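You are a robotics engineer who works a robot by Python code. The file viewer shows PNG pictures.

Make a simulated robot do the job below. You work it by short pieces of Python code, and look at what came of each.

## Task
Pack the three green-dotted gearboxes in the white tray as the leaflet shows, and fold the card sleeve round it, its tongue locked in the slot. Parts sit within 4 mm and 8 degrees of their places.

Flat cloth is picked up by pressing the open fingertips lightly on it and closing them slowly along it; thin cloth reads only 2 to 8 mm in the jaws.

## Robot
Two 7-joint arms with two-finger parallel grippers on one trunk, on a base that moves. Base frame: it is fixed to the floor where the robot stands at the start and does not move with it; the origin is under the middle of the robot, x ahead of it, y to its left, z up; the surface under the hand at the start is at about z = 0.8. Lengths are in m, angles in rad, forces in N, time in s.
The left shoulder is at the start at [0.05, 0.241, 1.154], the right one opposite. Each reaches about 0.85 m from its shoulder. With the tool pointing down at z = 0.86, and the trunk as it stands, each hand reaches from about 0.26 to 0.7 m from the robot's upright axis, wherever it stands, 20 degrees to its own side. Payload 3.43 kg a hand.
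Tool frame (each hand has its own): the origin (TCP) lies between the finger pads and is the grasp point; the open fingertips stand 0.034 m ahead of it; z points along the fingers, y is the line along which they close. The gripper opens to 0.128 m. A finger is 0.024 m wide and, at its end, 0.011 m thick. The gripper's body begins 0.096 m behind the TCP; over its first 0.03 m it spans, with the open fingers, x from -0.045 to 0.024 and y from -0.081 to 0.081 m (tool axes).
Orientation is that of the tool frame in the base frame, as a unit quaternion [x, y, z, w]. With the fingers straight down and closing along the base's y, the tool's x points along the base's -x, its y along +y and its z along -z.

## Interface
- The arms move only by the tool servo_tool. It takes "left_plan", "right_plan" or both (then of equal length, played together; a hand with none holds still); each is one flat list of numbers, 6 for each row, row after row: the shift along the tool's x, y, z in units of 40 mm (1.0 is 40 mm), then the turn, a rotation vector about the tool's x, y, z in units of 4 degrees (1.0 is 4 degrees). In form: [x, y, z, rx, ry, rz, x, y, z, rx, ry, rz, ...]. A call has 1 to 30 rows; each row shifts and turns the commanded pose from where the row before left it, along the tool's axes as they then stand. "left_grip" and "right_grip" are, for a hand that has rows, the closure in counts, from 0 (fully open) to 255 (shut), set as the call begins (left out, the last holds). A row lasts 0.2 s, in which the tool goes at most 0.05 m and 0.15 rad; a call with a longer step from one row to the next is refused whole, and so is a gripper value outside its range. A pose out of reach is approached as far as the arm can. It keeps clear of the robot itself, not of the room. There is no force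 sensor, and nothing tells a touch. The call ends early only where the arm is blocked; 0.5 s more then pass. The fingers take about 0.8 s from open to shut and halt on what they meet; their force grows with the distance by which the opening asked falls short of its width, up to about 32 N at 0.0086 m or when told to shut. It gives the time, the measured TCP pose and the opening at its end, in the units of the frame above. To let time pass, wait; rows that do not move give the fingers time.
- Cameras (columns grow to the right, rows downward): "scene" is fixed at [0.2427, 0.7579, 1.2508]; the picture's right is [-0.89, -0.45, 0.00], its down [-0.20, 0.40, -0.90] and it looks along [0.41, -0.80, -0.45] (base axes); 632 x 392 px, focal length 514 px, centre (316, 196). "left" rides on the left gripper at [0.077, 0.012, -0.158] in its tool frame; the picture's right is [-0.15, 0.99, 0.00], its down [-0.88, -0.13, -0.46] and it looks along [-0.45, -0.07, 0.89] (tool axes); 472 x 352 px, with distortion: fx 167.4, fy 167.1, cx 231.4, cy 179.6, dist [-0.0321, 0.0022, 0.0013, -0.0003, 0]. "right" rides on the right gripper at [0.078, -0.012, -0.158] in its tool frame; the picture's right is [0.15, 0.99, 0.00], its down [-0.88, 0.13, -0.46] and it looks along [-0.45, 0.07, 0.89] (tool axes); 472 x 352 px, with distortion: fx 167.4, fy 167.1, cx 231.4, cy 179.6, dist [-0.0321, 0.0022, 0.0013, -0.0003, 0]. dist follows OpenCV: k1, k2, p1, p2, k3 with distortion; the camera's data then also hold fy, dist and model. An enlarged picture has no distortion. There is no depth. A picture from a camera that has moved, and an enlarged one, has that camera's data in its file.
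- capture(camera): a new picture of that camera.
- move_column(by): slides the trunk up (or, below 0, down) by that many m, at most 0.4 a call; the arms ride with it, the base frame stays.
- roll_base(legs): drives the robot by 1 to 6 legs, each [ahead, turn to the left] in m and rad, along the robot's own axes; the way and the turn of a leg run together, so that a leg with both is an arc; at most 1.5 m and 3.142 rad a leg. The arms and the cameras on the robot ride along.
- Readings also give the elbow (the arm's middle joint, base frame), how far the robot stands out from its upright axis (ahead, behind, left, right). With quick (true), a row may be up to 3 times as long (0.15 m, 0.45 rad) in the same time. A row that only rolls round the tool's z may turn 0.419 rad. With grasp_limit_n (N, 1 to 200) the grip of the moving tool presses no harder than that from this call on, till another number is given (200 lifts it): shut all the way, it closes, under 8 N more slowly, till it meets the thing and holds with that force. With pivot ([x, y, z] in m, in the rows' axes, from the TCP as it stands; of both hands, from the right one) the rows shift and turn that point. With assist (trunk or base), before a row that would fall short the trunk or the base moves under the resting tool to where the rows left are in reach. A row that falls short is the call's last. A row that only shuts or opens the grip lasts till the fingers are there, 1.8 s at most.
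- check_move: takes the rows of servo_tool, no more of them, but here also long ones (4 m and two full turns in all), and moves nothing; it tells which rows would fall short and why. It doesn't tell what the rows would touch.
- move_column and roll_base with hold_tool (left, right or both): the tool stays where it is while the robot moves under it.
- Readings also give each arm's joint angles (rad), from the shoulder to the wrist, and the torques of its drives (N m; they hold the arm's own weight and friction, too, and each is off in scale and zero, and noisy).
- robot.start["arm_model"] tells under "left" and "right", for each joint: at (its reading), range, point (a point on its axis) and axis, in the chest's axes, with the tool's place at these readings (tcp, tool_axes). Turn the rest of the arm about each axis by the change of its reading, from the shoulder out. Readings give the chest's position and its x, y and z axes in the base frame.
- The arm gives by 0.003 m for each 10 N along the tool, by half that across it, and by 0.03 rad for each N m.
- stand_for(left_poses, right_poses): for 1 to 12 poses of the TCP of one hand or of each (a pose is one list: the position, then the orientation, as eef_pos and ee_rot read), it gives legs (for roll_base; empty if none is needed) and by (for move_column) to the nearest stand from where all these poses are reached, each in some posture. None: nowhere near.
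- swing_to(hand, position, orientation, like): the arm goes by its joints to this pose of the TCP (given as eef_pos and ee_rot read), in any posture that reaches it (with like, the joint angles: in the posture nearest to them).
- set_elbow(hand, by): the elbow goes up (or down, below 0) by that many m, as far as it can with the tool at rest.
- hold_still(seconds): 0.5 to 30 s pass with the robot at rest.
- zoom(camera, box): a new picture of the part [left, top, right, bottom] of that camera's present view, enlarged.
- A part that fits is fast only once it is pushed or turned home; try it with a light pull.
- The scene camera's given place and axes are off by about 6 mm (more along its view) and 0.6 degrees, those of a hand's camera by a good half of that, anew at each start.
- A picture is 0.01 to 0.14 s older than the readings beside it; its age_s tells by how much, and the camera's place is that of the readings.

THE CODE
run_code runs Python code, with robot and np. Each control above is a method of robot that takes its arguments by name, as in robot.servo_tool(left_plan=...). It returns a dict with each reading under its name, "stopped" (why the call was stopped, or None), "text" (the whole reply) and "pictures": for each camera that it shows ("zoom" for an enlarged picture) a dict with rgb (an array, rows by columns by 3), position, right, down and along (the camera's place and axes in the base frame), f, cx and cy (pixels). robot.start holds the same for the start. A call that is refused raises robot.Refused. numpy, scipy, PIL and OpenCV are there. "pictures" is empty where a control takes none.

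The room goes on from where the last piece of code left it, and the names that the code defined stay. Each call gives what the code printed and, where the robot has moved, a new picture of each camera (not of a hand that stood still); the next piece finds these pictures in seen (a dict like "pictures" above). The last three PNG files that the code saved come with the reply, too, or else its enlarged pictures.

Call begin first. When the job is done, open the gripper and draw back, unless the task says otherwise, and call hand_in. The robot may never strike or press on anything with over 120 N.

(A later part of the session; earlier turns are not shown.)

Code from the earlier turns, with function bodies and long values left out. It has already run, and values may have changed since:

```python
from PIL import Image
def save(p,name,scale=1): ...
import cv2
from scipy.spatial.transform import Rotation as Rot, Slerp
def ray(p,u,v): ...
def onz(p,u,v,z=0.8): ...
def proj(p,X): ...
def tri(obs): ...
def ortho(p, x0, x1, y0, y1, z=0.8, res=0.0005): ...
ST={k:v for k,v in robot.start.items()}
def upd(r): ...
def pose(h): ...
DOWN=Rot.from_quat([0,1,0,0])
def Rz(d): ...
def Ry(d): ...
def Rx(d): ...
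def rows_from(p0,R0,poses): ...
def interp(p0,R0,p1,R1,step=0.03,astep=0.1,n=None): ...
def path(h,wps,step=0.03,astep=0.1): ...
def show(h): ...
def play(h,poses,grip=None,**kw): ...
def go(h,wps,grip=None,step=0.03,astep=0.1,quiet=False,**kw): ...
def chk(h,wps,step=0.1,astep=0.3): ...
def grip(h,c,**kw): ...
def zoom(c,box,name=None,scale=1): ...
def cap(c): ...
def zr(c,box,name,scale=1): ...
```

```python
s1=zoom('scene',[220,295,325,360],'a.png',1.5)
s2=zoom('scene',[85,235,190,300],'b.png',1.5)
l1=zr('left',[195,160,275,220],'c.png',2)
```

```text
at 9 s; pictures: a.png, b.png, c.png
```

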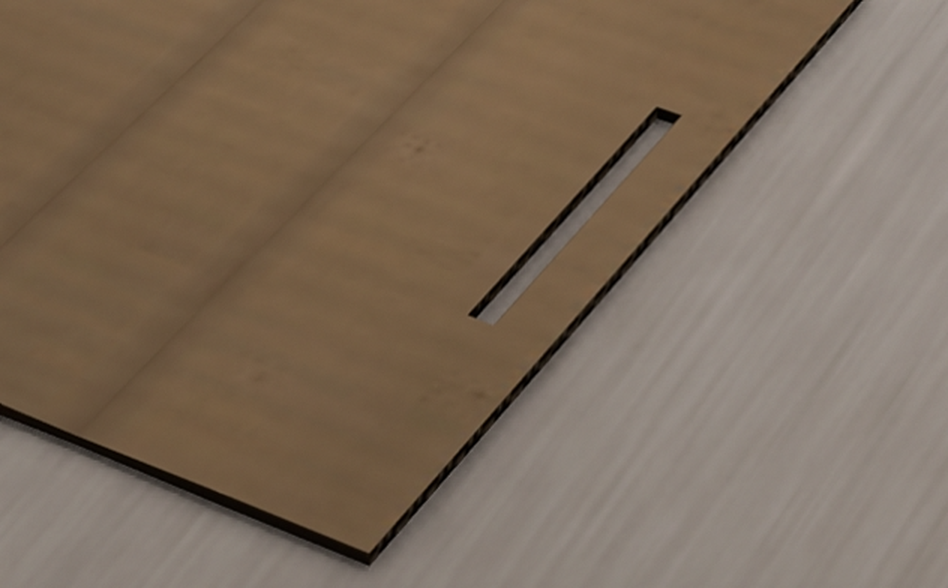

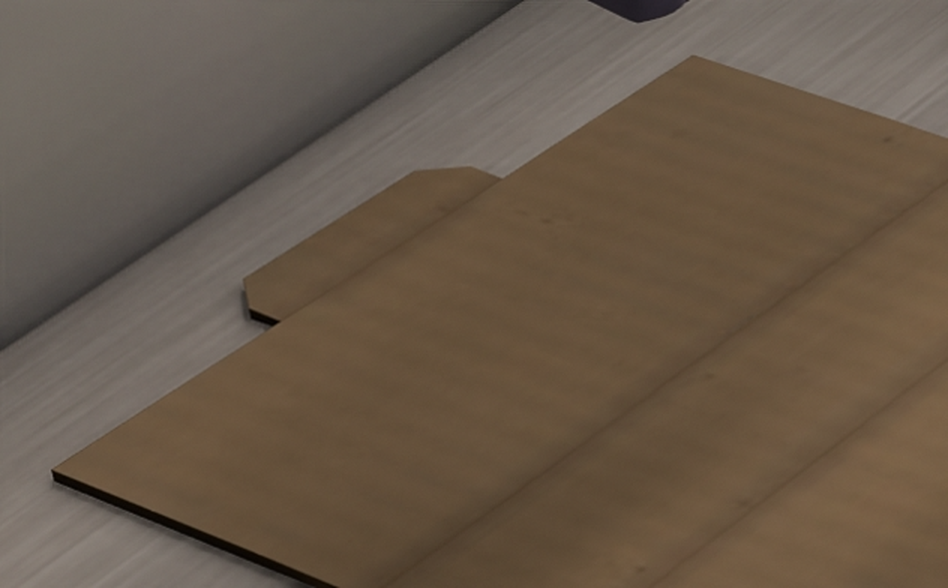

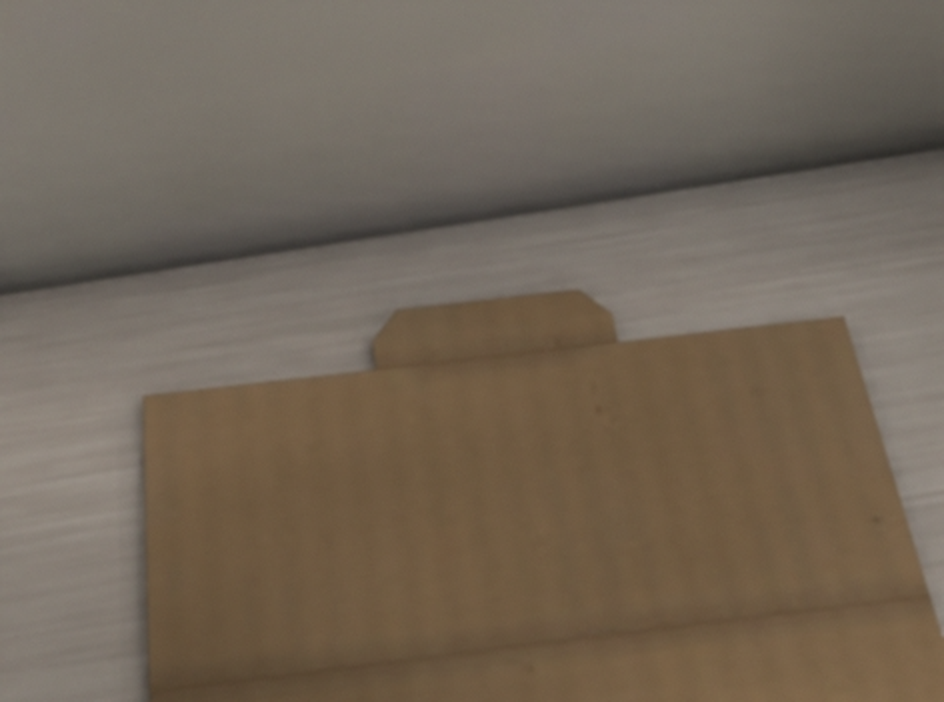

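```python
from PIL import ImageDraw
def orthog(p,x0,x1,y0,y1,z=0.8,res=0.0004,name=None,tick=0.01,lines=False):
    im=Image.fromarray(ortho(p,x0,x1,y0,y1,z,res));d=ImageDraw.Draw(im)
    for x in np.arange(np.ceil(x0/tick)*tick,x1,tick):
        v=(x1-x)/res;big=abs(round(x/tick))%5==0
        d.line([(0,v),(14 if big else 7,v)],fill=(255,0,0))
        if big or tick>=0.01:d.text((16,v-5),'%.3f'%x,fill=(255,255,0))
    for y in np.arange(np.ceil(y0/tick)*tick,y1,tick):
        u=(y1-y)/res;big=abs(round(y/tick))%5==0
        d.line([(u,0),(u,14 if big else 7)],fill=(255,0,0))
        if big:d.text((u-12,16),'%.3f'%y,fill=(255,255,0))
    if name: im.save(name)
    return im
pl=zoom('left',[110,10,370,205])
orthog(pl,0.49,0.86,0.19,0.46,z=0.803,name='a.png')
ps=zoom('scene',[80,220,330,370])
orthog(ps,0.49,0.86,0.19,0.46,z=0.803,name='b.png')
pr=zoom('right',[160,30,340,200])
orthog(pr,0.38,0.68,-0.18,0.15,z=0.8,name='c.png')
```

```text
at 9 s; pictures: a.png, b.png, c.png
```

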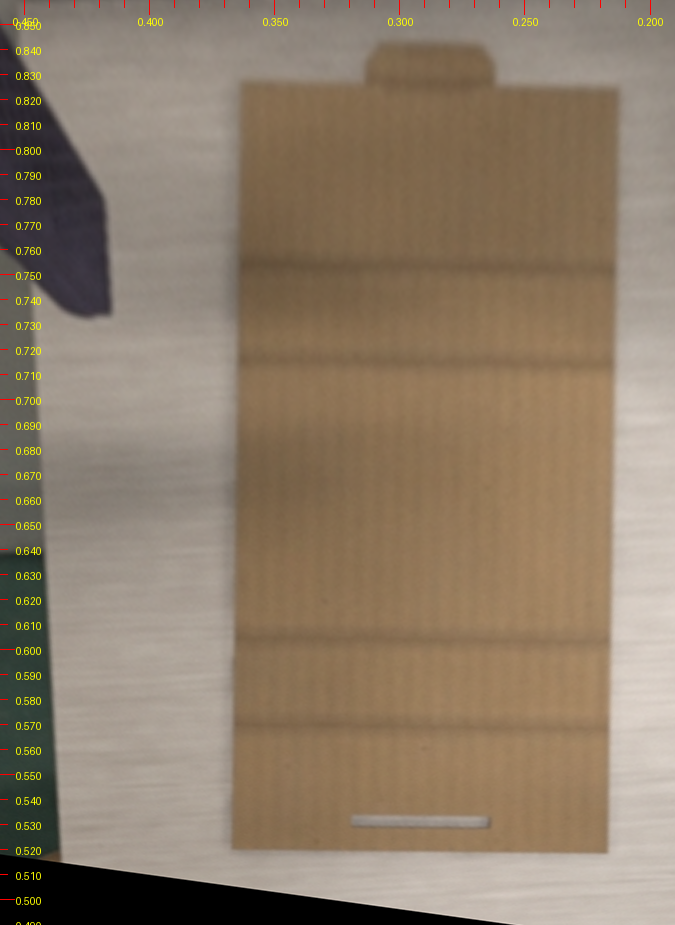

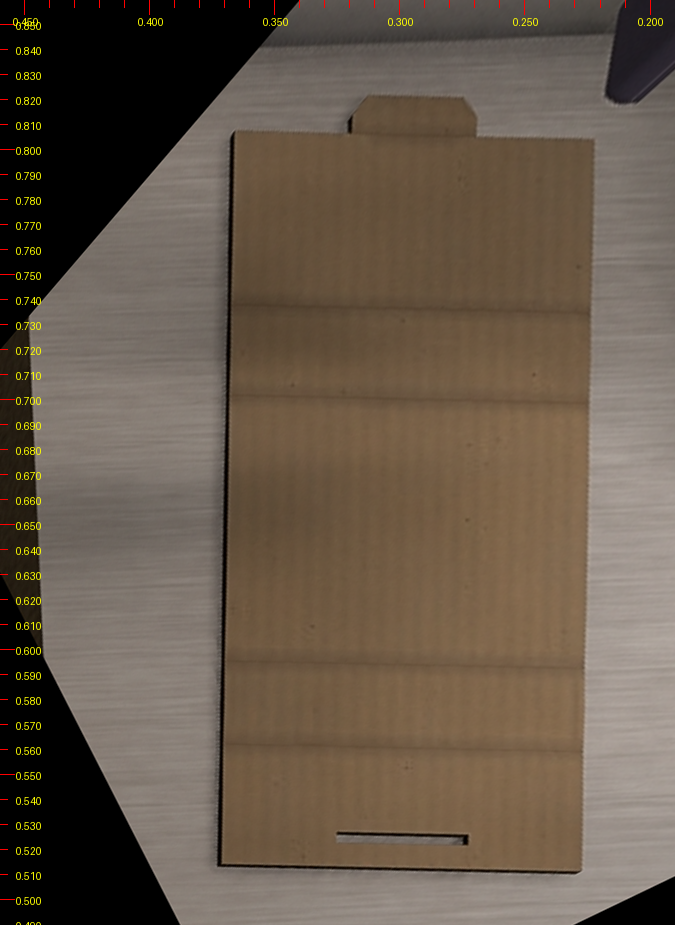

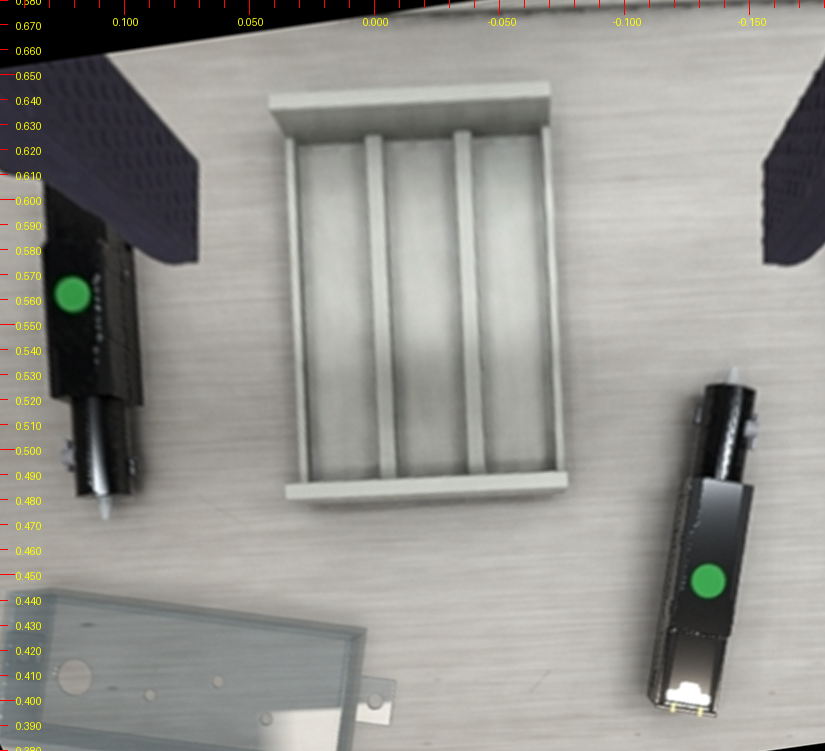

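```python
def zoom_at(c,X,half=None,base=None):
    # zoom on points X
    p=base if base is not None else cap(c)
    uv=proj(p,X);H,W=p['rgb'].shape[:2]
    lo=uv.min(0);hi=uv.max(0);cen=(lo+hi)/2
    hw=max((hi[0]-lo[0])/2,(hi[1]-lo[1])/2*W/H,W/12 if half is None else half);hh=hw*H/W
    hw=min(hw,W/2);hh=min(hh,H/2)
    cen=np.clip(cen,[hw,hh],[W-hw,H-hh])
    return zoom(c,[np.floor(cen[0]-hw+1e-6),np.floor(cen[1]-hh+1e-6),min(W,np.ceil(cen[0]+hw)),min(H,np.ceil(cen[1]+hh))])
def find_corner(p,X,sx,sy,r=0.035,res=0.0002):
    # sx,sy: direction (signs) from corner into the card
    im=ortho(p,X[0]-r,X[0]+r,X[1]-r,X[1]+r,X[2],res).astype(float)
    valid=im.sum(2)>0
    b=cv2.GaussianBlur(im[...,0]-im[...,2],(0,0),1.5)
    n=b.shape[0]
    if sx>0: b=b[::-1];valid=valid[::-1];im=im[::-1]
    if sy>0: b=b[:,::-1];valid=valid[:,::-1];im=im[:,::-1]
    # card now is bottom right
    if valid.mean()<0.97: return None
    hi=np.median(b[-40:,-40:]);lo=np.median(b[:40,:40])
    if hi-lo<20: return None
    th=(hi+lo)/2
    def scan(b):
        pts=[]
        for j in range(n-110,n-5,3):
            col=b[:,j];k=np.where(col>th)[0]
            k=[q for q in k if q>0 and q<n-12 and (col[q:q+12]>th).all()]
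            if not k: continue
            k=k[0];pts.append((j,k-1+(th-col[k-1])/(col[k]-col[k-1])))
        return np.array(pts)
    A=scan(b);B=scan(b.T)
    if len(A)<25 or len(B)<25:return None
    a=np.polyfit(A[:,0],A[:,1],1);c=np.polyfit(B[:,0],B[:,1],1)
    if np.std(np.polyval(a,A[:,0])-A[:,1])>1.2 or np.std(np.polyval(c,B[:,0])-B[:,1])>1.2 or abs(a[0])>0.1 or abs(c[0])>0.1: return None
    i=(a[0]*c[1]+a[1])/(1-a[0]*c[0]);j=c[0]*i+c[1]
    if sx>0:i=n-1-i
    if sy>0:j=b.shape[1]-1-j
    P=np.array([X[0]+r-i*res,X[1]+r-j*res,X[2]])
    return P,proj(p,P)[0]
CORN={'nl':([0.517,0.369,0.803],1,-1),'nr':([0.515,0.222,0.803],1,1),'fl':([0.818,0.365,0.803],-1,-1),'fr':([0.815,0.218,0.803],-1,1)}
OBS=[]
def collect(c):
    base=cap(c)
    for k,(X,sx,sy) in CORN.items():
        X=np.array(X);uv=proj(base,X)[0]
        if not(0<uv[0]<base['rgb'].shape[1] and 0<uv[1]<base['rgb'].shape[0]):continue
        p=zoom_at(c,[X+[a,b,0] for a in(-.042,.042) for b in(-.042,.042)],base=base)
        f=find_corner(p,X,sx,sy)
        if f is None: print(c,k,None);continue
        print(c,k,f[0])
        OBS.append(dict(c=c,k=k,p={a:b for a,b in p.items() if a!='rgb'},uv=f[1],pose=None if c=='scene' else pose(c)))
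collect('scene');collect('left');collect('right')
save(cap('left'),'a.png')
```

```text
scene nl [0.5147 0.3713 0.803 ]
scene nr [0.5115 0.2274 0.803 ]
scene fl [0.8079 0.3665 0.803 ]
scene fr [0.8047 0.2218 0.803 ]
left nl None
left nr [0.519  0.2173 0.803 ]
left fl [0.8284 0.3642 0.803 ]
left fr [0.8254 0.2129 0.803 ]
right nl [0.5195 0.369  0.803 ]
right nr [0.5169 0.219  0.803 ]
right fl None
right fr None
at 9 s; pictures: a.png
```

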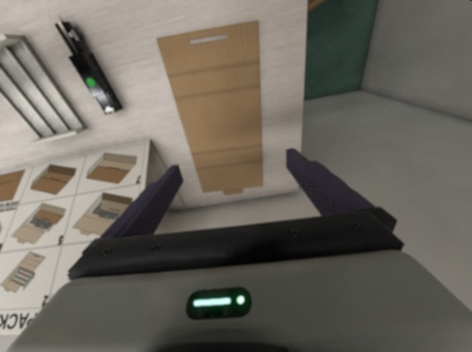

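```python
for P,R in [([0.62,0.31,0.92],Ry(-12)*DOWN),([0.60,0.33,1.0],Rz(50)*DOWN),([0.62,0.30,1.0],Rz(-55)*DOWN),([0.50,0.30,0.90],Ry(-20)*DOWN),([0.56,0.42,0.93],Rz(-20)*Rx(-25)*DOWN)]:
    go('left',[(P,R)]);upd(robot.hold_still(seconds=0.5));collect('left')
```

```text
left pos [0.6191 0.306  0.9202] z [ 0.2048 -0.0064 -0.9788] y [ 0.0046  1.     -0.0056] grip 0.1281 t 10.0
left nl [0.5193 0.3668 0.803 ]
left nr [0.5172 0.2173 0.803 ]
left fl [0.826  0.3628 0.803 ]
left fr [0.8225 0.2124 0.803 ]
left pos [0.6033 0.3318 1.002 ] z [ 0.0027 -0.001  -1.    ] y [-0.7707  0.6372 -0.0027] grip 0.1281 t 12.8
left nl [0.5199 0.3667 0.803 ]
left nr [0.5181 0.2169 0.803 ]
left fl [0.8243 0.3627 0.803 ]
left fr [0.8211 0.213  0.803 ]
left pos [0.6096 0.3133 0.9989] z [ 0.0002  0.002  -1.    ] y [0.1851 0.9827 0.002 ] grip 0.1281 t 16.0
left nl [0.5229 0.3682 0.803 ]
left nr [0.5212 0.2179 0.803 ]
left fl [0.8306 0.3647 0.803 ]
left fr [0.8282 0.213  0.803 ]
left pos [0.4998 0.2992 0.9015] z [ 0.3466  0.     -0.938 ] y [0. 1. 0.] grip 0.1281 t 18.0
left nl [0.5209 0.3671 0.803 ]
left nr [0.5187 0.2169 0.803 ]
left fl None
left fr None
left pos [0.5339 0.3644 0.9168] z [ 0.0959 -0.2482 -0.964 ] y [ 0.2     0.9535 -0.2256] grip 0.1281 t 19.7
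left nl [0.5227 0.367  0.803 ]
left nr [0.521  0.2166 0.803 ]
left fl None
left fr None
at 20 s; pictures: scene, left, 083_zoom.png, 084_zoom.png, 085_zoom.png
```

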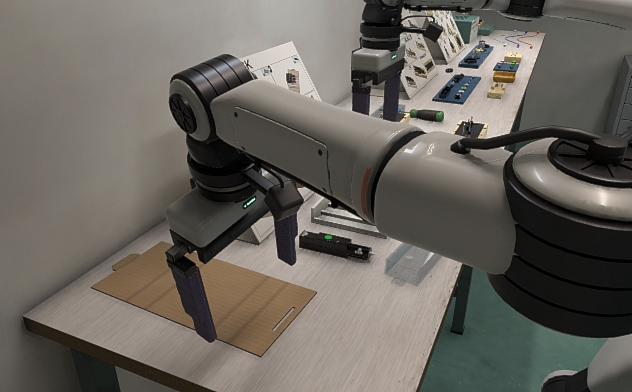

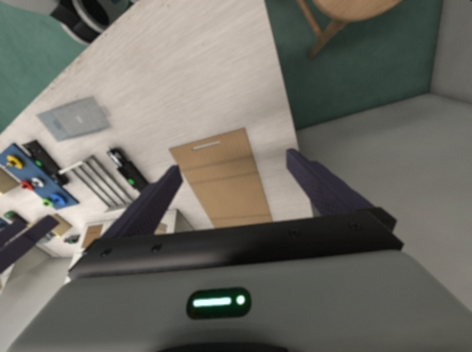

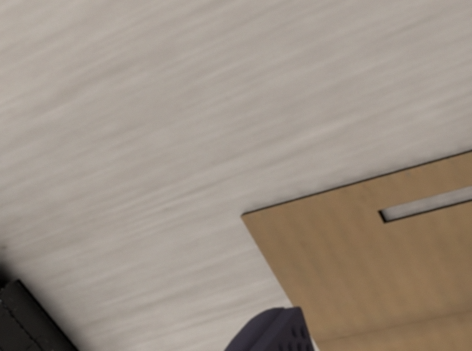

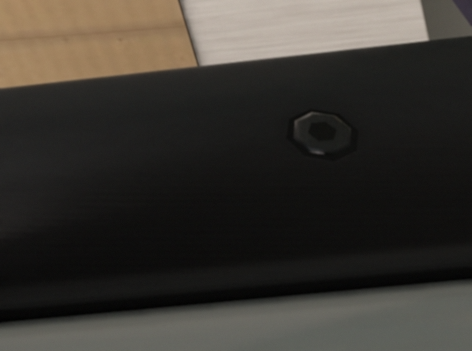

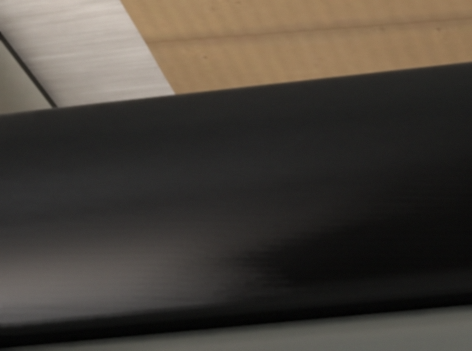

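```python
print(ST['text'])
from scipy.optimize import least_squares
def corr(p,c,par,ps=None):
    q=dict(p)
    if c=='scene':
        dR=Rot.from_rotvec(par[3:]);dp=par[:3]
    else:
        R=ps[1];dR=Rot.from_rotvec(R.apply(par[3:]));dp=R.apply(par[:3])
    q['position']=np.array(p['position'])+dp
    for k in('right','down','along'):q[k]=dR.apply(p[k])
    return q
def corners(s):
    x,y,z,yaw,L,W=s;R=Rz(np.degrees(yaw))
    return {k:np.array([x,y,z])+R.apply([a*L,b*W/2,0]) for k,a,b in[('nl',0,1),('nr',0,-1),('fl',1,1),('fr',1,-1)]}
CI={'scene':0,'left':1,'right':2}
def res(v,pr=False):
    C=corners(v[:6]);out=[]
    for o in OBS:
        par=v[6+6*CI[o['c']]:12+6*CI[o['c']]]
        q=corr(o['p'],o['c'],par,o['pose'])
        e=(proj(q,C[o['k']])[0]-o['uv'])/q['f']
        if pr:print(o['c'],o['k'],e*1000)
        out+=list(e/(0.0005 if o['c']=='scene' else 0.0015))
    out+=list(v[6:9]/0.005)+list(v[9:12]/0.008)
    for i in(12,18):out+=list(v[i:i+3]/0.0025)+list(v[i+3:i+6]/0.005)
    return np.array(out)
v0=np.r_[0.52,0.29,0.803,0,0.3,0.148,np.zeros(18)]
sol=least_squares(res,v0,x_scale=0.001);res(sol.x,True);print(sol.x.reshape(4,6));print(np.sqrt(np.diag(np.linalg.inv(sol.jac.T@sol.jac))).reshape(4,6))
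```

```text
t: 20.2
left_eef_pos: [0.5342, 0.3644, 0.9172]
left_ee_rot: [0.094, 0.987, -0.119, 0.06]
left_grip_width: 0.1281
left_joint angles: [1.419, 1.047, -1.37, 1.382, -1.454, 1.452, -3.011]
left_joint torques: [9.24, 1.3, 5.14, 0.64, 0.15, -0.31, 0.06]
left_elbow: [0.2189, 0.4976, 1.1316]
right_eef_pos: [0.5393, -0.0516, 0.9673]
right_ee_rot: [0.003, 1.0, -0.003, 0.001]
right_grip_width: 0.1278
right_joint angles: [1.67, 0.218, -1.56, 1.196, -1.496, 1.639, -2.157]
right_joint torques: [16.3, 0.52, 6.25, -0.87, 0.09, 0.01, 0.12]
right_elbow: [0.3572, -0.2892, 1.1857]
trunk travel left (down, up): [-0.325, 0.076]
robot x, y, heading: [0.0002, 0.0009, 0.001]
stands out: [0.586, 0.28, 0.561, 0.351]
chest position: [-0.0005, -0.001, 1.1519]
chest axes: [[1.0, 0.0, 0.0], [0.0, 1.0, 0.0], [0.0, 0.0, 1.0]]
scene nl [-0.0453  0.1591]
scene nr [ 0.1111 -0.2331]
scene fl [ 0.0011 -0.1722]
scene fr [-0.0752  0.221 ]
left nr [ 0.6956 -2.476 ]
left fl [-0.5158 -3.174 ]
left fr [-0.6796 -2.7894]
right nl [-0.3222 -0.5751]
right nr [0.1708 0.6918]
left nl [-0.686   2.4311]
left nr [0.2031 4.7459]
left fl [3.2818 4.3347]
left fr [1.1412 4.7876]
left nl [ 0.7654 -0.2798]
left nr [ 0.0237 -0.8932]
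left fl [-0.2106  0.9975]
left fr [-0.1921 -0.2245]
left nl [-2.8392 -0.2863]
left nr [-1.1651 -1.5484]
left fl [-2.5245 -0.6735]
left fr [-2.0562 -1.4812]
left nl [1.0754 0.0387]
left nr [-0.4086  0.1196]
left nl [ 0.9949 -3.0384]
left nr [ 2.0892 -2.6946]
[[ 0.5217  0.2901  0.8002 -0.0151  0.3005  0.1482]
 [-0.0001  0.0019  0.0046 -0.0043 -0.0017  0.004 ]
 [-0.0049  0.0005  0.007   0.0095  0.0124  0.0023]
 [-0.0023 -0.0009  0.0018  0.0058 -0.0026  0.0013]]
[[0.0004 0.0004 0.0009 0.0019 0.0007 0.0003]
 [0.0018 0.0021 0.0023 0.0029 0.0022 0.0025]
 [0.0008 0.0008 0.001  0.0019 0.0019 0.0019]
 [0.0016 0.0015 0.0021 0.0033 0.0043 0.0032]]
at 20 s; pictures: none, as the robot has not moved
```

```python
def go(h,wps,grip=None,step=0.03,astep=0.1,quiet=False,**kw):
    ps=path(h,wps,step,astep)
    r=play(h,ps,grip,**kw)
    p,R=pose(h);e=p-ps[-1][0];ea=(R.inv()*ps[-1][1]).magnitude()
    if not quiet: show(h)
    if np.linalg.norm(e)>0.008 or ea>0.04:
        print('!! SHORT',e,ea,[l for l in r['text'].split('\n') if not l.startswith(('left_','right_','chest','stands','robot x','trunk','t:'))]);r['short']=True
    return r
def play(h,poses,grip=None,**kw):
    for i in range(0,len(poses),30):
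        p,R=pose(h);rows=rows_from(p,R,poses[i:i+30])
        a={h+'_plan':[float(x) for row in rows for x in row]}
        if grip is not None:a[h+'_grip']=int(grip)
        r=upd(robot.servo_tool(**a,**kw))
        if r['stopped']:
            print('STOPPED',r['stopped']);return r
        if np.linalg.norm(pose(h)[0]-poses[i:i+30][-1][0])>0.015: return r
    return r
def green(p,X):
    im=p['rgb'].astype(float);g=im[...,1]-(im[...,0]+im[...,2])/2
    uv=proj(p,X)[0]
    m=(g>35).astype(np.uint8);n,lab,st,cen=cv2.connectedComponentsWithStats(m)
    best=None
    for i in range(1,n):
        d=np.linalg.norm(cen[i]-uv)
        if st[i,4]>40 and(best is None or d<best[0]):best=(d,i)
    if best is None or best[0]/p['f']>0.08:return None
    return cen[best[1]],st[best[1],4]
DOTS={'g1':np.array([0.555,0.105,0.828]),'g2':np.array([0.45,-0.13,0.828])}
VIEWS=[]
def collect_dots(c,tray=True):
    base=cap(c);ps=None if c=='scene' else pose(c)
    for k,X in DOTS.items():
        uv=proj(base,X)[0]
        if not(0<uv[0]<base['rgb'].shape[1] and 0<uv[1]<base['rgb'].shape[0]):continue
        p=zoom_at(c,[X],base=base);f=green(p,X)
        if f is None:print(c,k,None);continue
        print(c,k,onz(p,*f[0],0.828),f[1])
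        OBS.append(dict(c=c,k=k,p={a:b for a,b in p.items() if a!='rgb'},uv=f[0],pose=ps))
    if tray:
        p=zoom_at(c,[[x,y,z] for x in(0.465,0.635) for y in(-0.085,0.05) for z in(0.8,0.835)],base=base);VIEWS.append((c,p,ps))
go('left',[([0.52,0.25,0.97],Rz(10)*DOWN)]);upd(robot.hold_still(seconds=0.5));collect('left');collect_dots('left');collect_dots('right')
go('left',[([0.42,0.42,1.08],Rz(20)*DOWN)])
collect_dots('scene')
for P,R in [([0.52,0.03,0.92],DOWN),([0.50,-0.03,0.95],Rz(55)*DOWN),([0.50,-0.02,0.95],Rz(-70)*DOWN),([0.42,-0.03,0.90],Ry(-25)*DOWN),([0.50,0.14,0.96],Rz(20)*DOWN)]:
    go('right',[(P,R)]);upd(robot.hold_still(seconds=0.5));collect('right');collect_dots('right')
save(VIEWS[2][1],'a.png',1.5);save(VIEWS[3][1],'b.png',2);save(VIEWS[5][1],'c.png',2)
```

```text
left pos [0.5213 0.251  0.9695] z [ 0.0034  0.0063 -1.    ] y [-0.1793  0.9838  0.0056] grip 0.1281 t 21.7
left nl None
left nr [0.5181 0.2174 0.803 ]
left fl None
left fr None
left g1 [0.5547 0.1047 0.828 ] 1087
left g2 [ 0.4511 -0.1242  0.828 ] 1479
right g1 [0.5537 0.1056 0.828 ] 1055
right g2 [ 0.4489 -0.1268  0.828 ] 1858
left pos [0.4223 0.4187 1.08  ] z [-0.0016 -0.0023 -1.    ] y [-0.3371  0.9415 -0.0016] grip 0.1281 t 24.2
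scene g1 [0.545 0.123 0.828] 763
scene g2 [ 0.4444 -0.0967  0.828 ] 527
right pos [0.5185 0.0288 0.9213] z [-0.002 -0.    -1.   ] y [-0.004  1.     0.   ] grip 0.1278 t 25.4
right nl [0.518  0.3669 0.803 ]
right nr [0.516 0.217 0.803]
right fl None
right fr None
right g1 [0.5531 0.104  0.828 ] 1291
right g2 [ 0.4488 -0.1298  0.828 ] 2473
right pos [ 0.5018 -0.0292  0.9515] z [ 0.0036 -0.0026 -1.    ] y [-0.8194  0.5732 -0.0045] grip 0.1278 t 28.2
right nl None
right nr None
right fl None
right fr None
right g1 [0.5532 0.1062 0.828 ] 780
right g2 [ 0.4486 -0.1269  0.828 ] 2230
right pos [ 0.5003 -0.0204  0.9487] z [-0.0033  0.0023 -1.    ] y [ 0.9409  0.3386 -0.0023] grip 0.1278 t 33.5
right fr None
right g1 [0.555  0.1039 0.828 ] 1860
right g2 [ 0.4505 -0.1289  0.828 ] 1080
right pos [ 0.4205 -0.029   0.9008] z [ 0.4237  0.0009 -0.9058] y [-0.0039  1.     -0.0009] grip 0.1278 t 36.9
right nl [0.5186 0.3684 0.803 ]
right nr [0.5166 0.2187 0.803 ]
right fl None
right fr [0.8109 0.2128 0.803 ]
right g1 [0.5542 0.1041 0.828 ] 395
right g2 [ 0.449  -0.1276  0.828 ] 1594
right pos [0.4942 0.1318 0.9557] z [ 0.0174  0.0049 -0.9998] y [-0.3237  0.9462 -0.001 ] grip 0.1278 t 39.3
!! SHORT [-0.0058 -0.0082 -0.0043] 0.02656415720162055 ["right hand out of reach, approached as far as the arm can: row 7 (row 7: the arm would meet the robot's body; short by 0.009 m and 0.035 rad)", "right joints allow a turn about the tool's z of: [1.92, -0.524]"]
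right nl None
right nr [0.5177 0.2171 0.803 ]
right fl None
right fr None
right g1 [0.555  0.1038 0.828 ] 1121
right g2 [ 0.4499 -0.1304  0.828 ] 2457
at 40 s; pictures: scene, right, left, a.png, b.png, c.png
```

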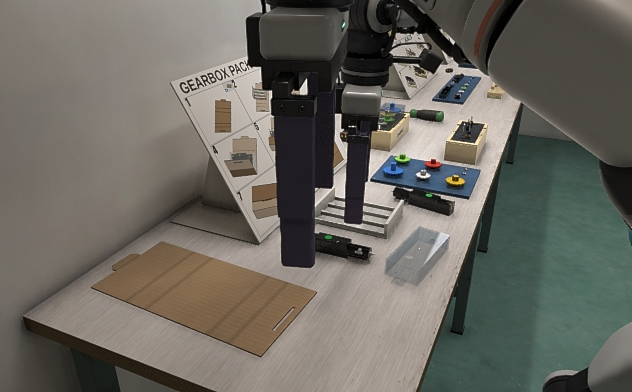

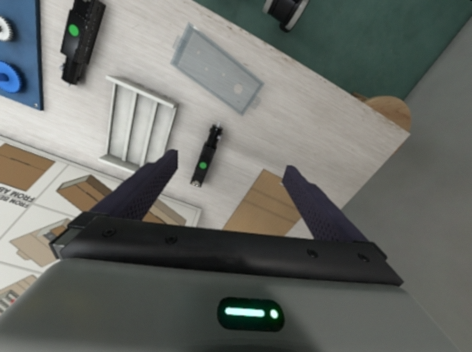

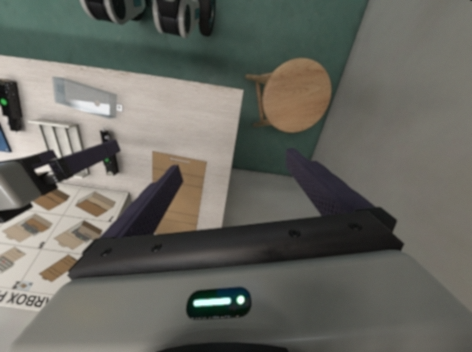

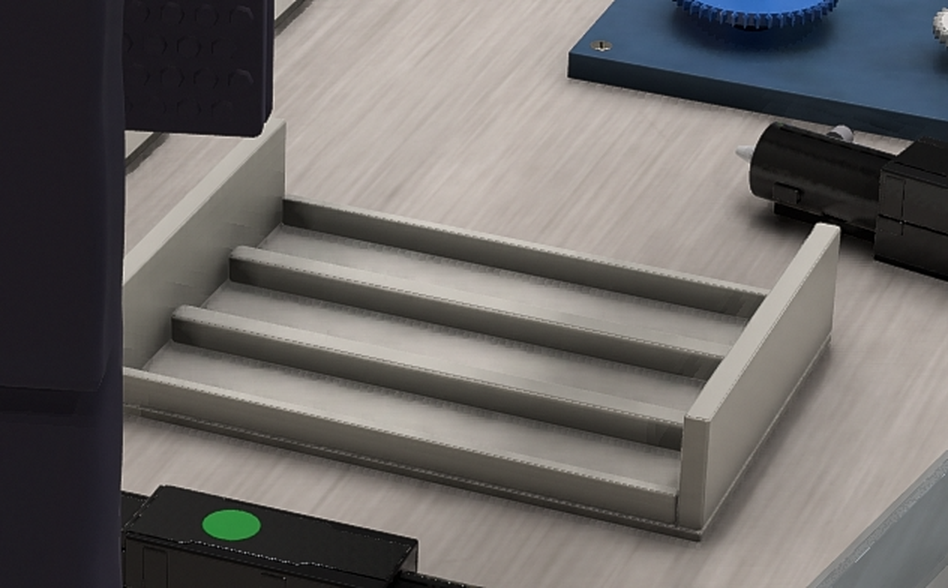

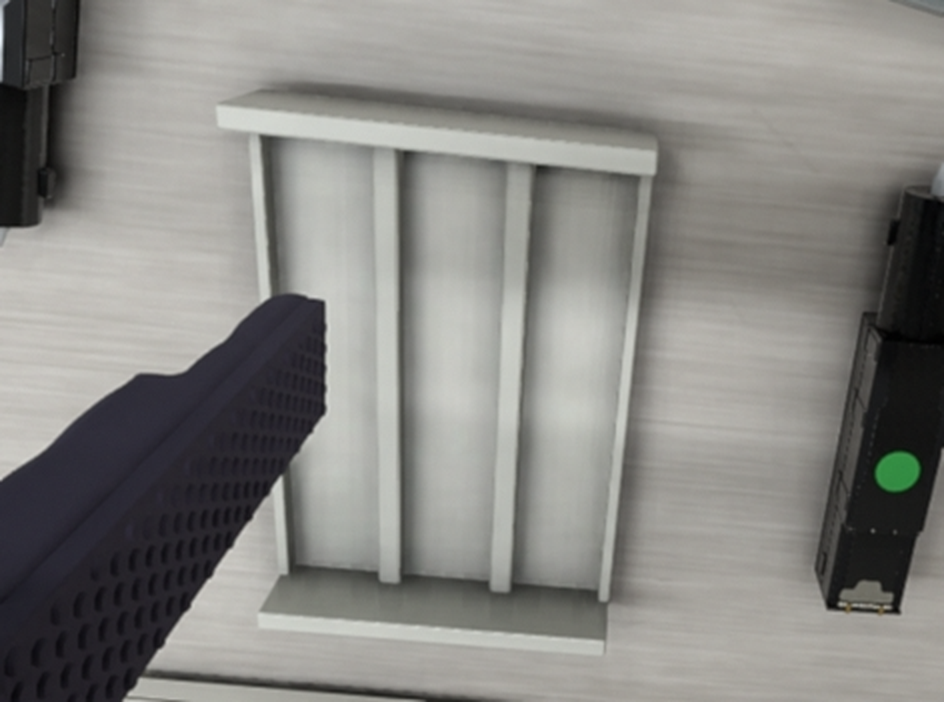

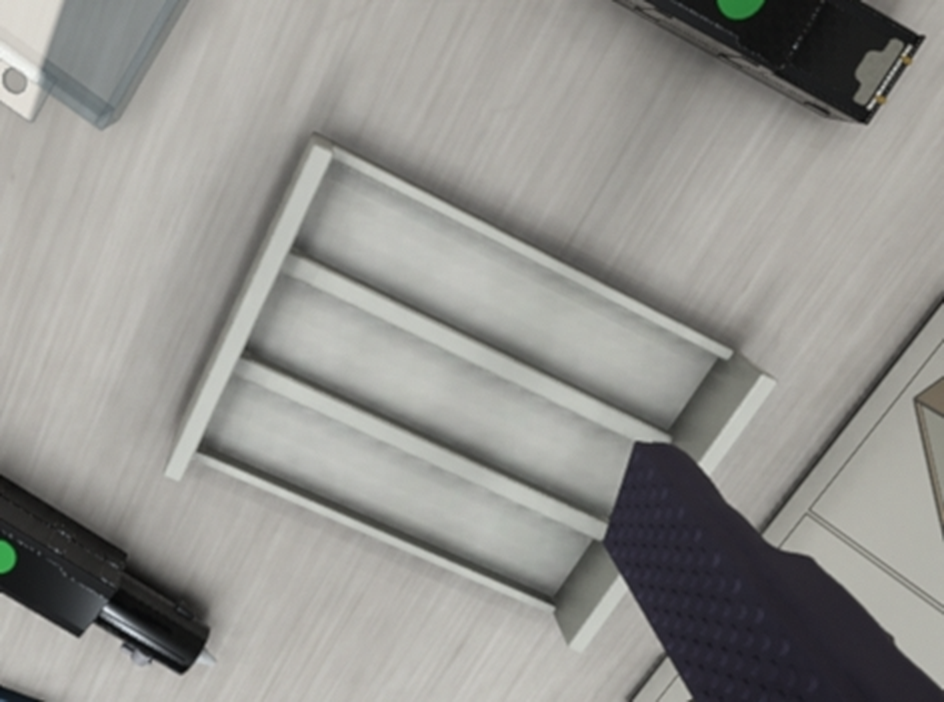

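```python
def addobs(i,scale,d):
    c,p,ps=VIEWS[i]
    for k,uv in d.items(): OBS.append(dict(c=c,k=k,p={a:b for a,b in p.items() if a!='rgb'},uv=(np.array(uv,float)+0.5)/scale-0.5,pose=ps))
addobs(2,1.5,dict(tNL=(708,421),tNR=(840,226),tNLb=(703,540)))
addobs(3,2,dict(tNL=(657,151),tNR=(216,103),tFL=(605,654),tFR=(258,628)))
addobs(5,2,dict(tNL=(314,143),tNR=(165,475),tFL=(776,382),tFR=(581,650)))
keys=sorted({(o['c'],tuple(o['pose'][0])) for o in OBS if o['pose'] is not None});KI={k:i for i,k in enumerate(keys)}
def pts(v):
    C=corners(v[:6]);C['g1']=v[24:27];C['g2']=np.r_[v[27:29],v[26]]
    x,y,zt,yaw,L,W,zb=v[29:36];R=Rz(np.degrees(yaw))
    for k,a,b in[('tNL',-1,1),('tNR',-1,-1),('tFL',1,1),('tFR',1,-1)]:C[k]=np.array([x,y,zt])+R.apply([a*L/2,b*W/2,0])
    C['tNLb']=np.r_[C['tNL'][:2],zb];return C
def res(v,pr=False):
    C=pts(v);out=[];N=v[36:].reshape(-1,6)
    for o in OBS:
        par=v[6+6*CI[o['c']]:12+6*CI[o['c']]]
        q=corr(o['p'],o['c'],par,o['pose'])
        if o['pose'] is not None:
            n=N[KI[(o['c'],tuple(o['pose'][0]))]];dR=Rot.from_rotvec(n[3:]);t=o['pose'][0]
            q['position']=t+n[:3]+dR.apply(q['position']-t)
            for k in('right','down','along'):q[k]=dR.apply(q[k])
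        e=(proj(q,C[o['k']])[0]-o['uv'])/q['f']
        if pr and np.abs(e).max()>0.0012:print(o['c'],o['k'],e*1000)
        out+=list(e/(0.0003 if o['c']=='scene' else 0.0008))
    out+=list(v[6:9]/0.005)+list(v[9:12]/0.008)
    for i in(12,18):out+=list(v[i:i+3]/0.003)+list(v[i+3:i+6]/0.005)
    out+=list((N/[.0003,.0003,.0003,.002,.002,.002]).ravel())+[(v[2]-v[35]-0.0025)/0.0005]
    return np.array(out)
v0=np.r_[sol.x[:24],0.554,0.104,0.828,0.449,-0.128,0.55,-0.017,0.83,0.03,0.148,0.104,0.8,np.zeros(6*len(keys))]
sol=least_squares(res,v0,x_scale=0.001,loss='soft_l1');res(sol.x,True);v=sol.x
print(v[:24].reshape(4,6));print(v[24:36]);sd=np.sqrt(np.diag(np.linalg.inv(sol.jac.T@sol.jac)));print(sd[:24].reshape(4,6),sd[24:36]);print(v[36:].reshape(-1,6).std(0))
```

```text
right nr [1.466  0.3978]
right fr [-7.1607  4.295 ]
right g1 [ 3.9961 -2.4353]
right tFR [ 1.4485 -1.4939]
right tNR [-2.1432 -0.5463]
right tFL [ 0.9272 -1.2223]
right tFR [0.0122 2.2252]
[[ 0.5195  0.2904  0.8027 -0.0202  0.3031  0.1495]
 [-0.0015  0.0093  0.0123 -0.0049 -0.0001 -0.0026]
 [-0.0025  0.0002  0.0018  0.0066  0.0091  0.0067]
 [-0.0002 -0.0017  0.0041 -0.0037 -0.0011  0.0044]]
[ 0.5544  0.1029  0.8263  0.4494 -0.1276  0.5536 -0.0232  0.8305  0.0414  0.1448  0.1009  0.8007]
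[[0.0005 0.0006 0.0011 0.0018 0.0008 0.0003]
 [0.0017 0.0017 0.0021 0.0015 0.0015 0.0018]
 [0.001  0.0009 0.0014 0.0022 0.0027 0.0019]
 [0.0008 0.0006 0.0015 0.0017 0.0026 0.0018]] [0.0004 0.0004 0.0011 0.0005 0.0005 0.0005 0.0004 0.0012 0.0022 0.0005 0.0004 0.0011]
[0.0004 0.0003 0.0003 0.0021 0.0018 0.0009]
at 40 s; pictures: none, as the robot has not moved
```

```python
CAL={c:v[6+6*i:12+6*i].copy() for c,i in CI.items()}
def fix(p,c,ps=None):
    return corr(p,c,CAL[c],None if c=='scene' else (ps or pose(c)))
def cap(c): return fix(robot.capture(camera=c)['pictures'][c],c)
def zoom(c,box,name=None,scale=1):
    p=fix(robot.zoom(camera=c,box=[int(b) for b in box])['pictures']['zoom'],c)
    if name: save(p,name,scale)
    return p
def box3(x0,x1,y0,y1,z0=0.8,z1=0.83): return [[x,y,z] for x in(x0,x1) for y in(y0,y1) for z in(z0,z1)]
go('right',[([0.53,0.09,0.92],Rz(10)*DOWN)]);upd(robot.hold_still(seconds=0.5))
p=zoom_at('right',box3(0.47,0.62,0.07,0.135));orthog(p,0.46,0.63,0.05,0.15,z=0.8263,res=0.0002,name='a.png',tick=0.005)
c,p,ps=VIEWS[3];orthog(fix(p,c,ps),0.47,0.64,-0.09,0.045,z=0.810,res=0.0002,name='b.png',tick=0.005)
go('left',[([0.40,0.50,1.15],Rz(20)*DOWN)])
go('right',[([0.50,-0.12,0.95],DOWN)])
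ps1=zoom_at('scene',box3(0.47,0.62,0.09,0.12));save(ps1,'c.png',2)
```

```text
right pos [0.5313 0.0883 0.9203] z [ 0.0002 -0.002  -1.    ] y [-0.1753  0.9845 -0.002 ] grip 0.1278 t 40.8
left pos [0.3982 0.5013 1.1506] z [-0.0016 -0.0023 -1.    ] y [-0.3426  0.9395 -0.0016] grip 0.1281 t 42.5
right pos [ 0.5035 -0.1196  0.9484] z [-0.002  0.004 -1.   ] y [0.    1.    0.004] grip 0.1278 t 44.6
at 45 s; pictures: scene, right, left, a.png, b.png, c.png
```

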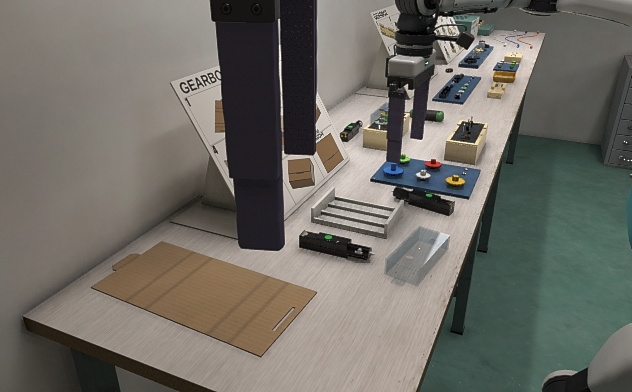

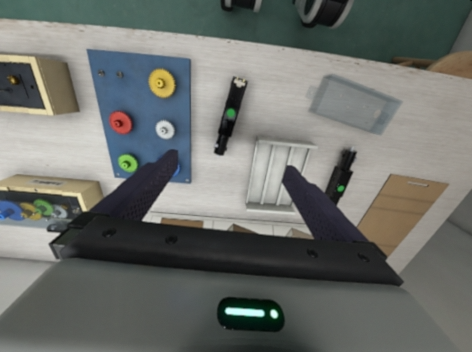

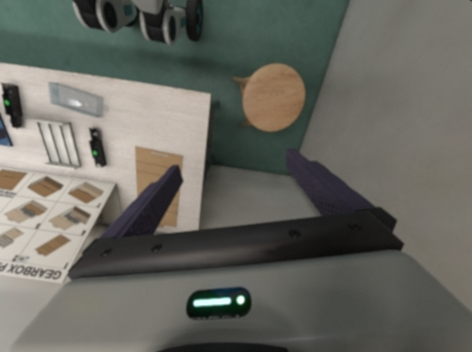

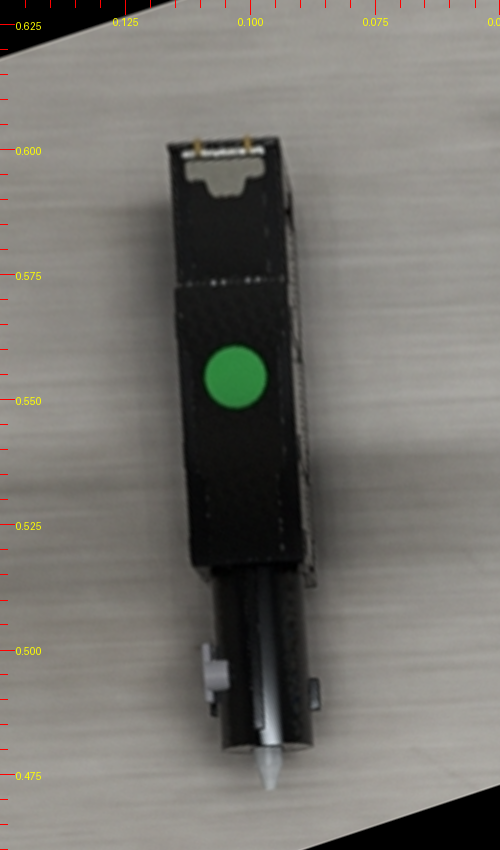

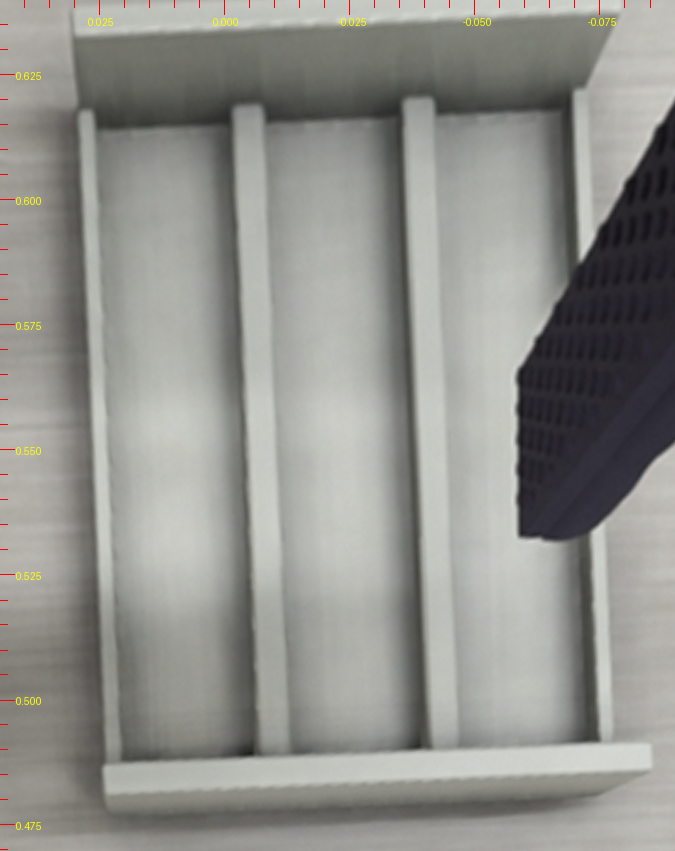

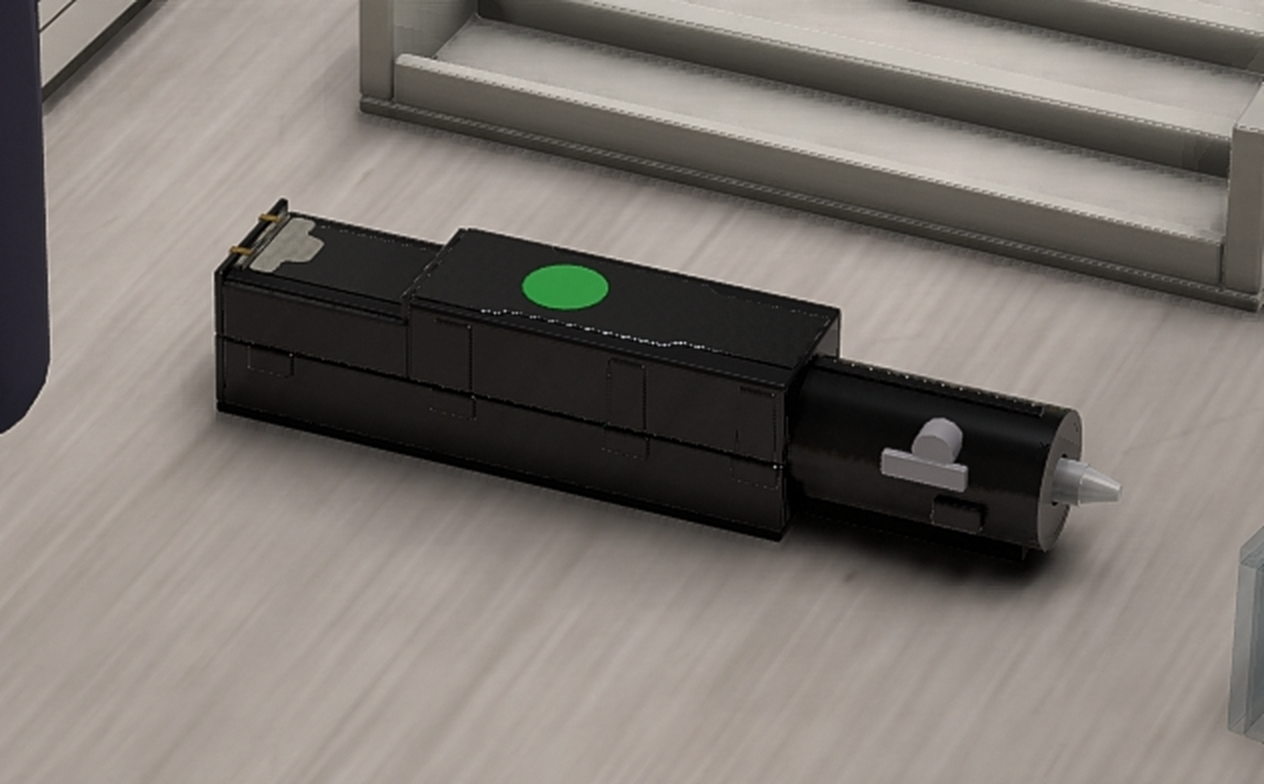

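```python
pl=cap('left');save(pl,'a.png',2)
orthog(pl,-0.2,1.1,-0.5,1.4,z=0.0,res=0.002,name='b.png',tick=0.05)
go('right',[([0.40,-0.15,1.08],Ry(30)*DOWN)])
pr=cap('right');save(pr,'c.png',2)
```

```text
right pos [ 0.3977 -0.1502  1.0814] z [-0.4986 -0.0048 -0.8668] y [ 0.0023  1.     -0.0068] grip 0.1278 t 46.2
at 46 s; pictures: scene, right, a.png, b.png, c.png
```

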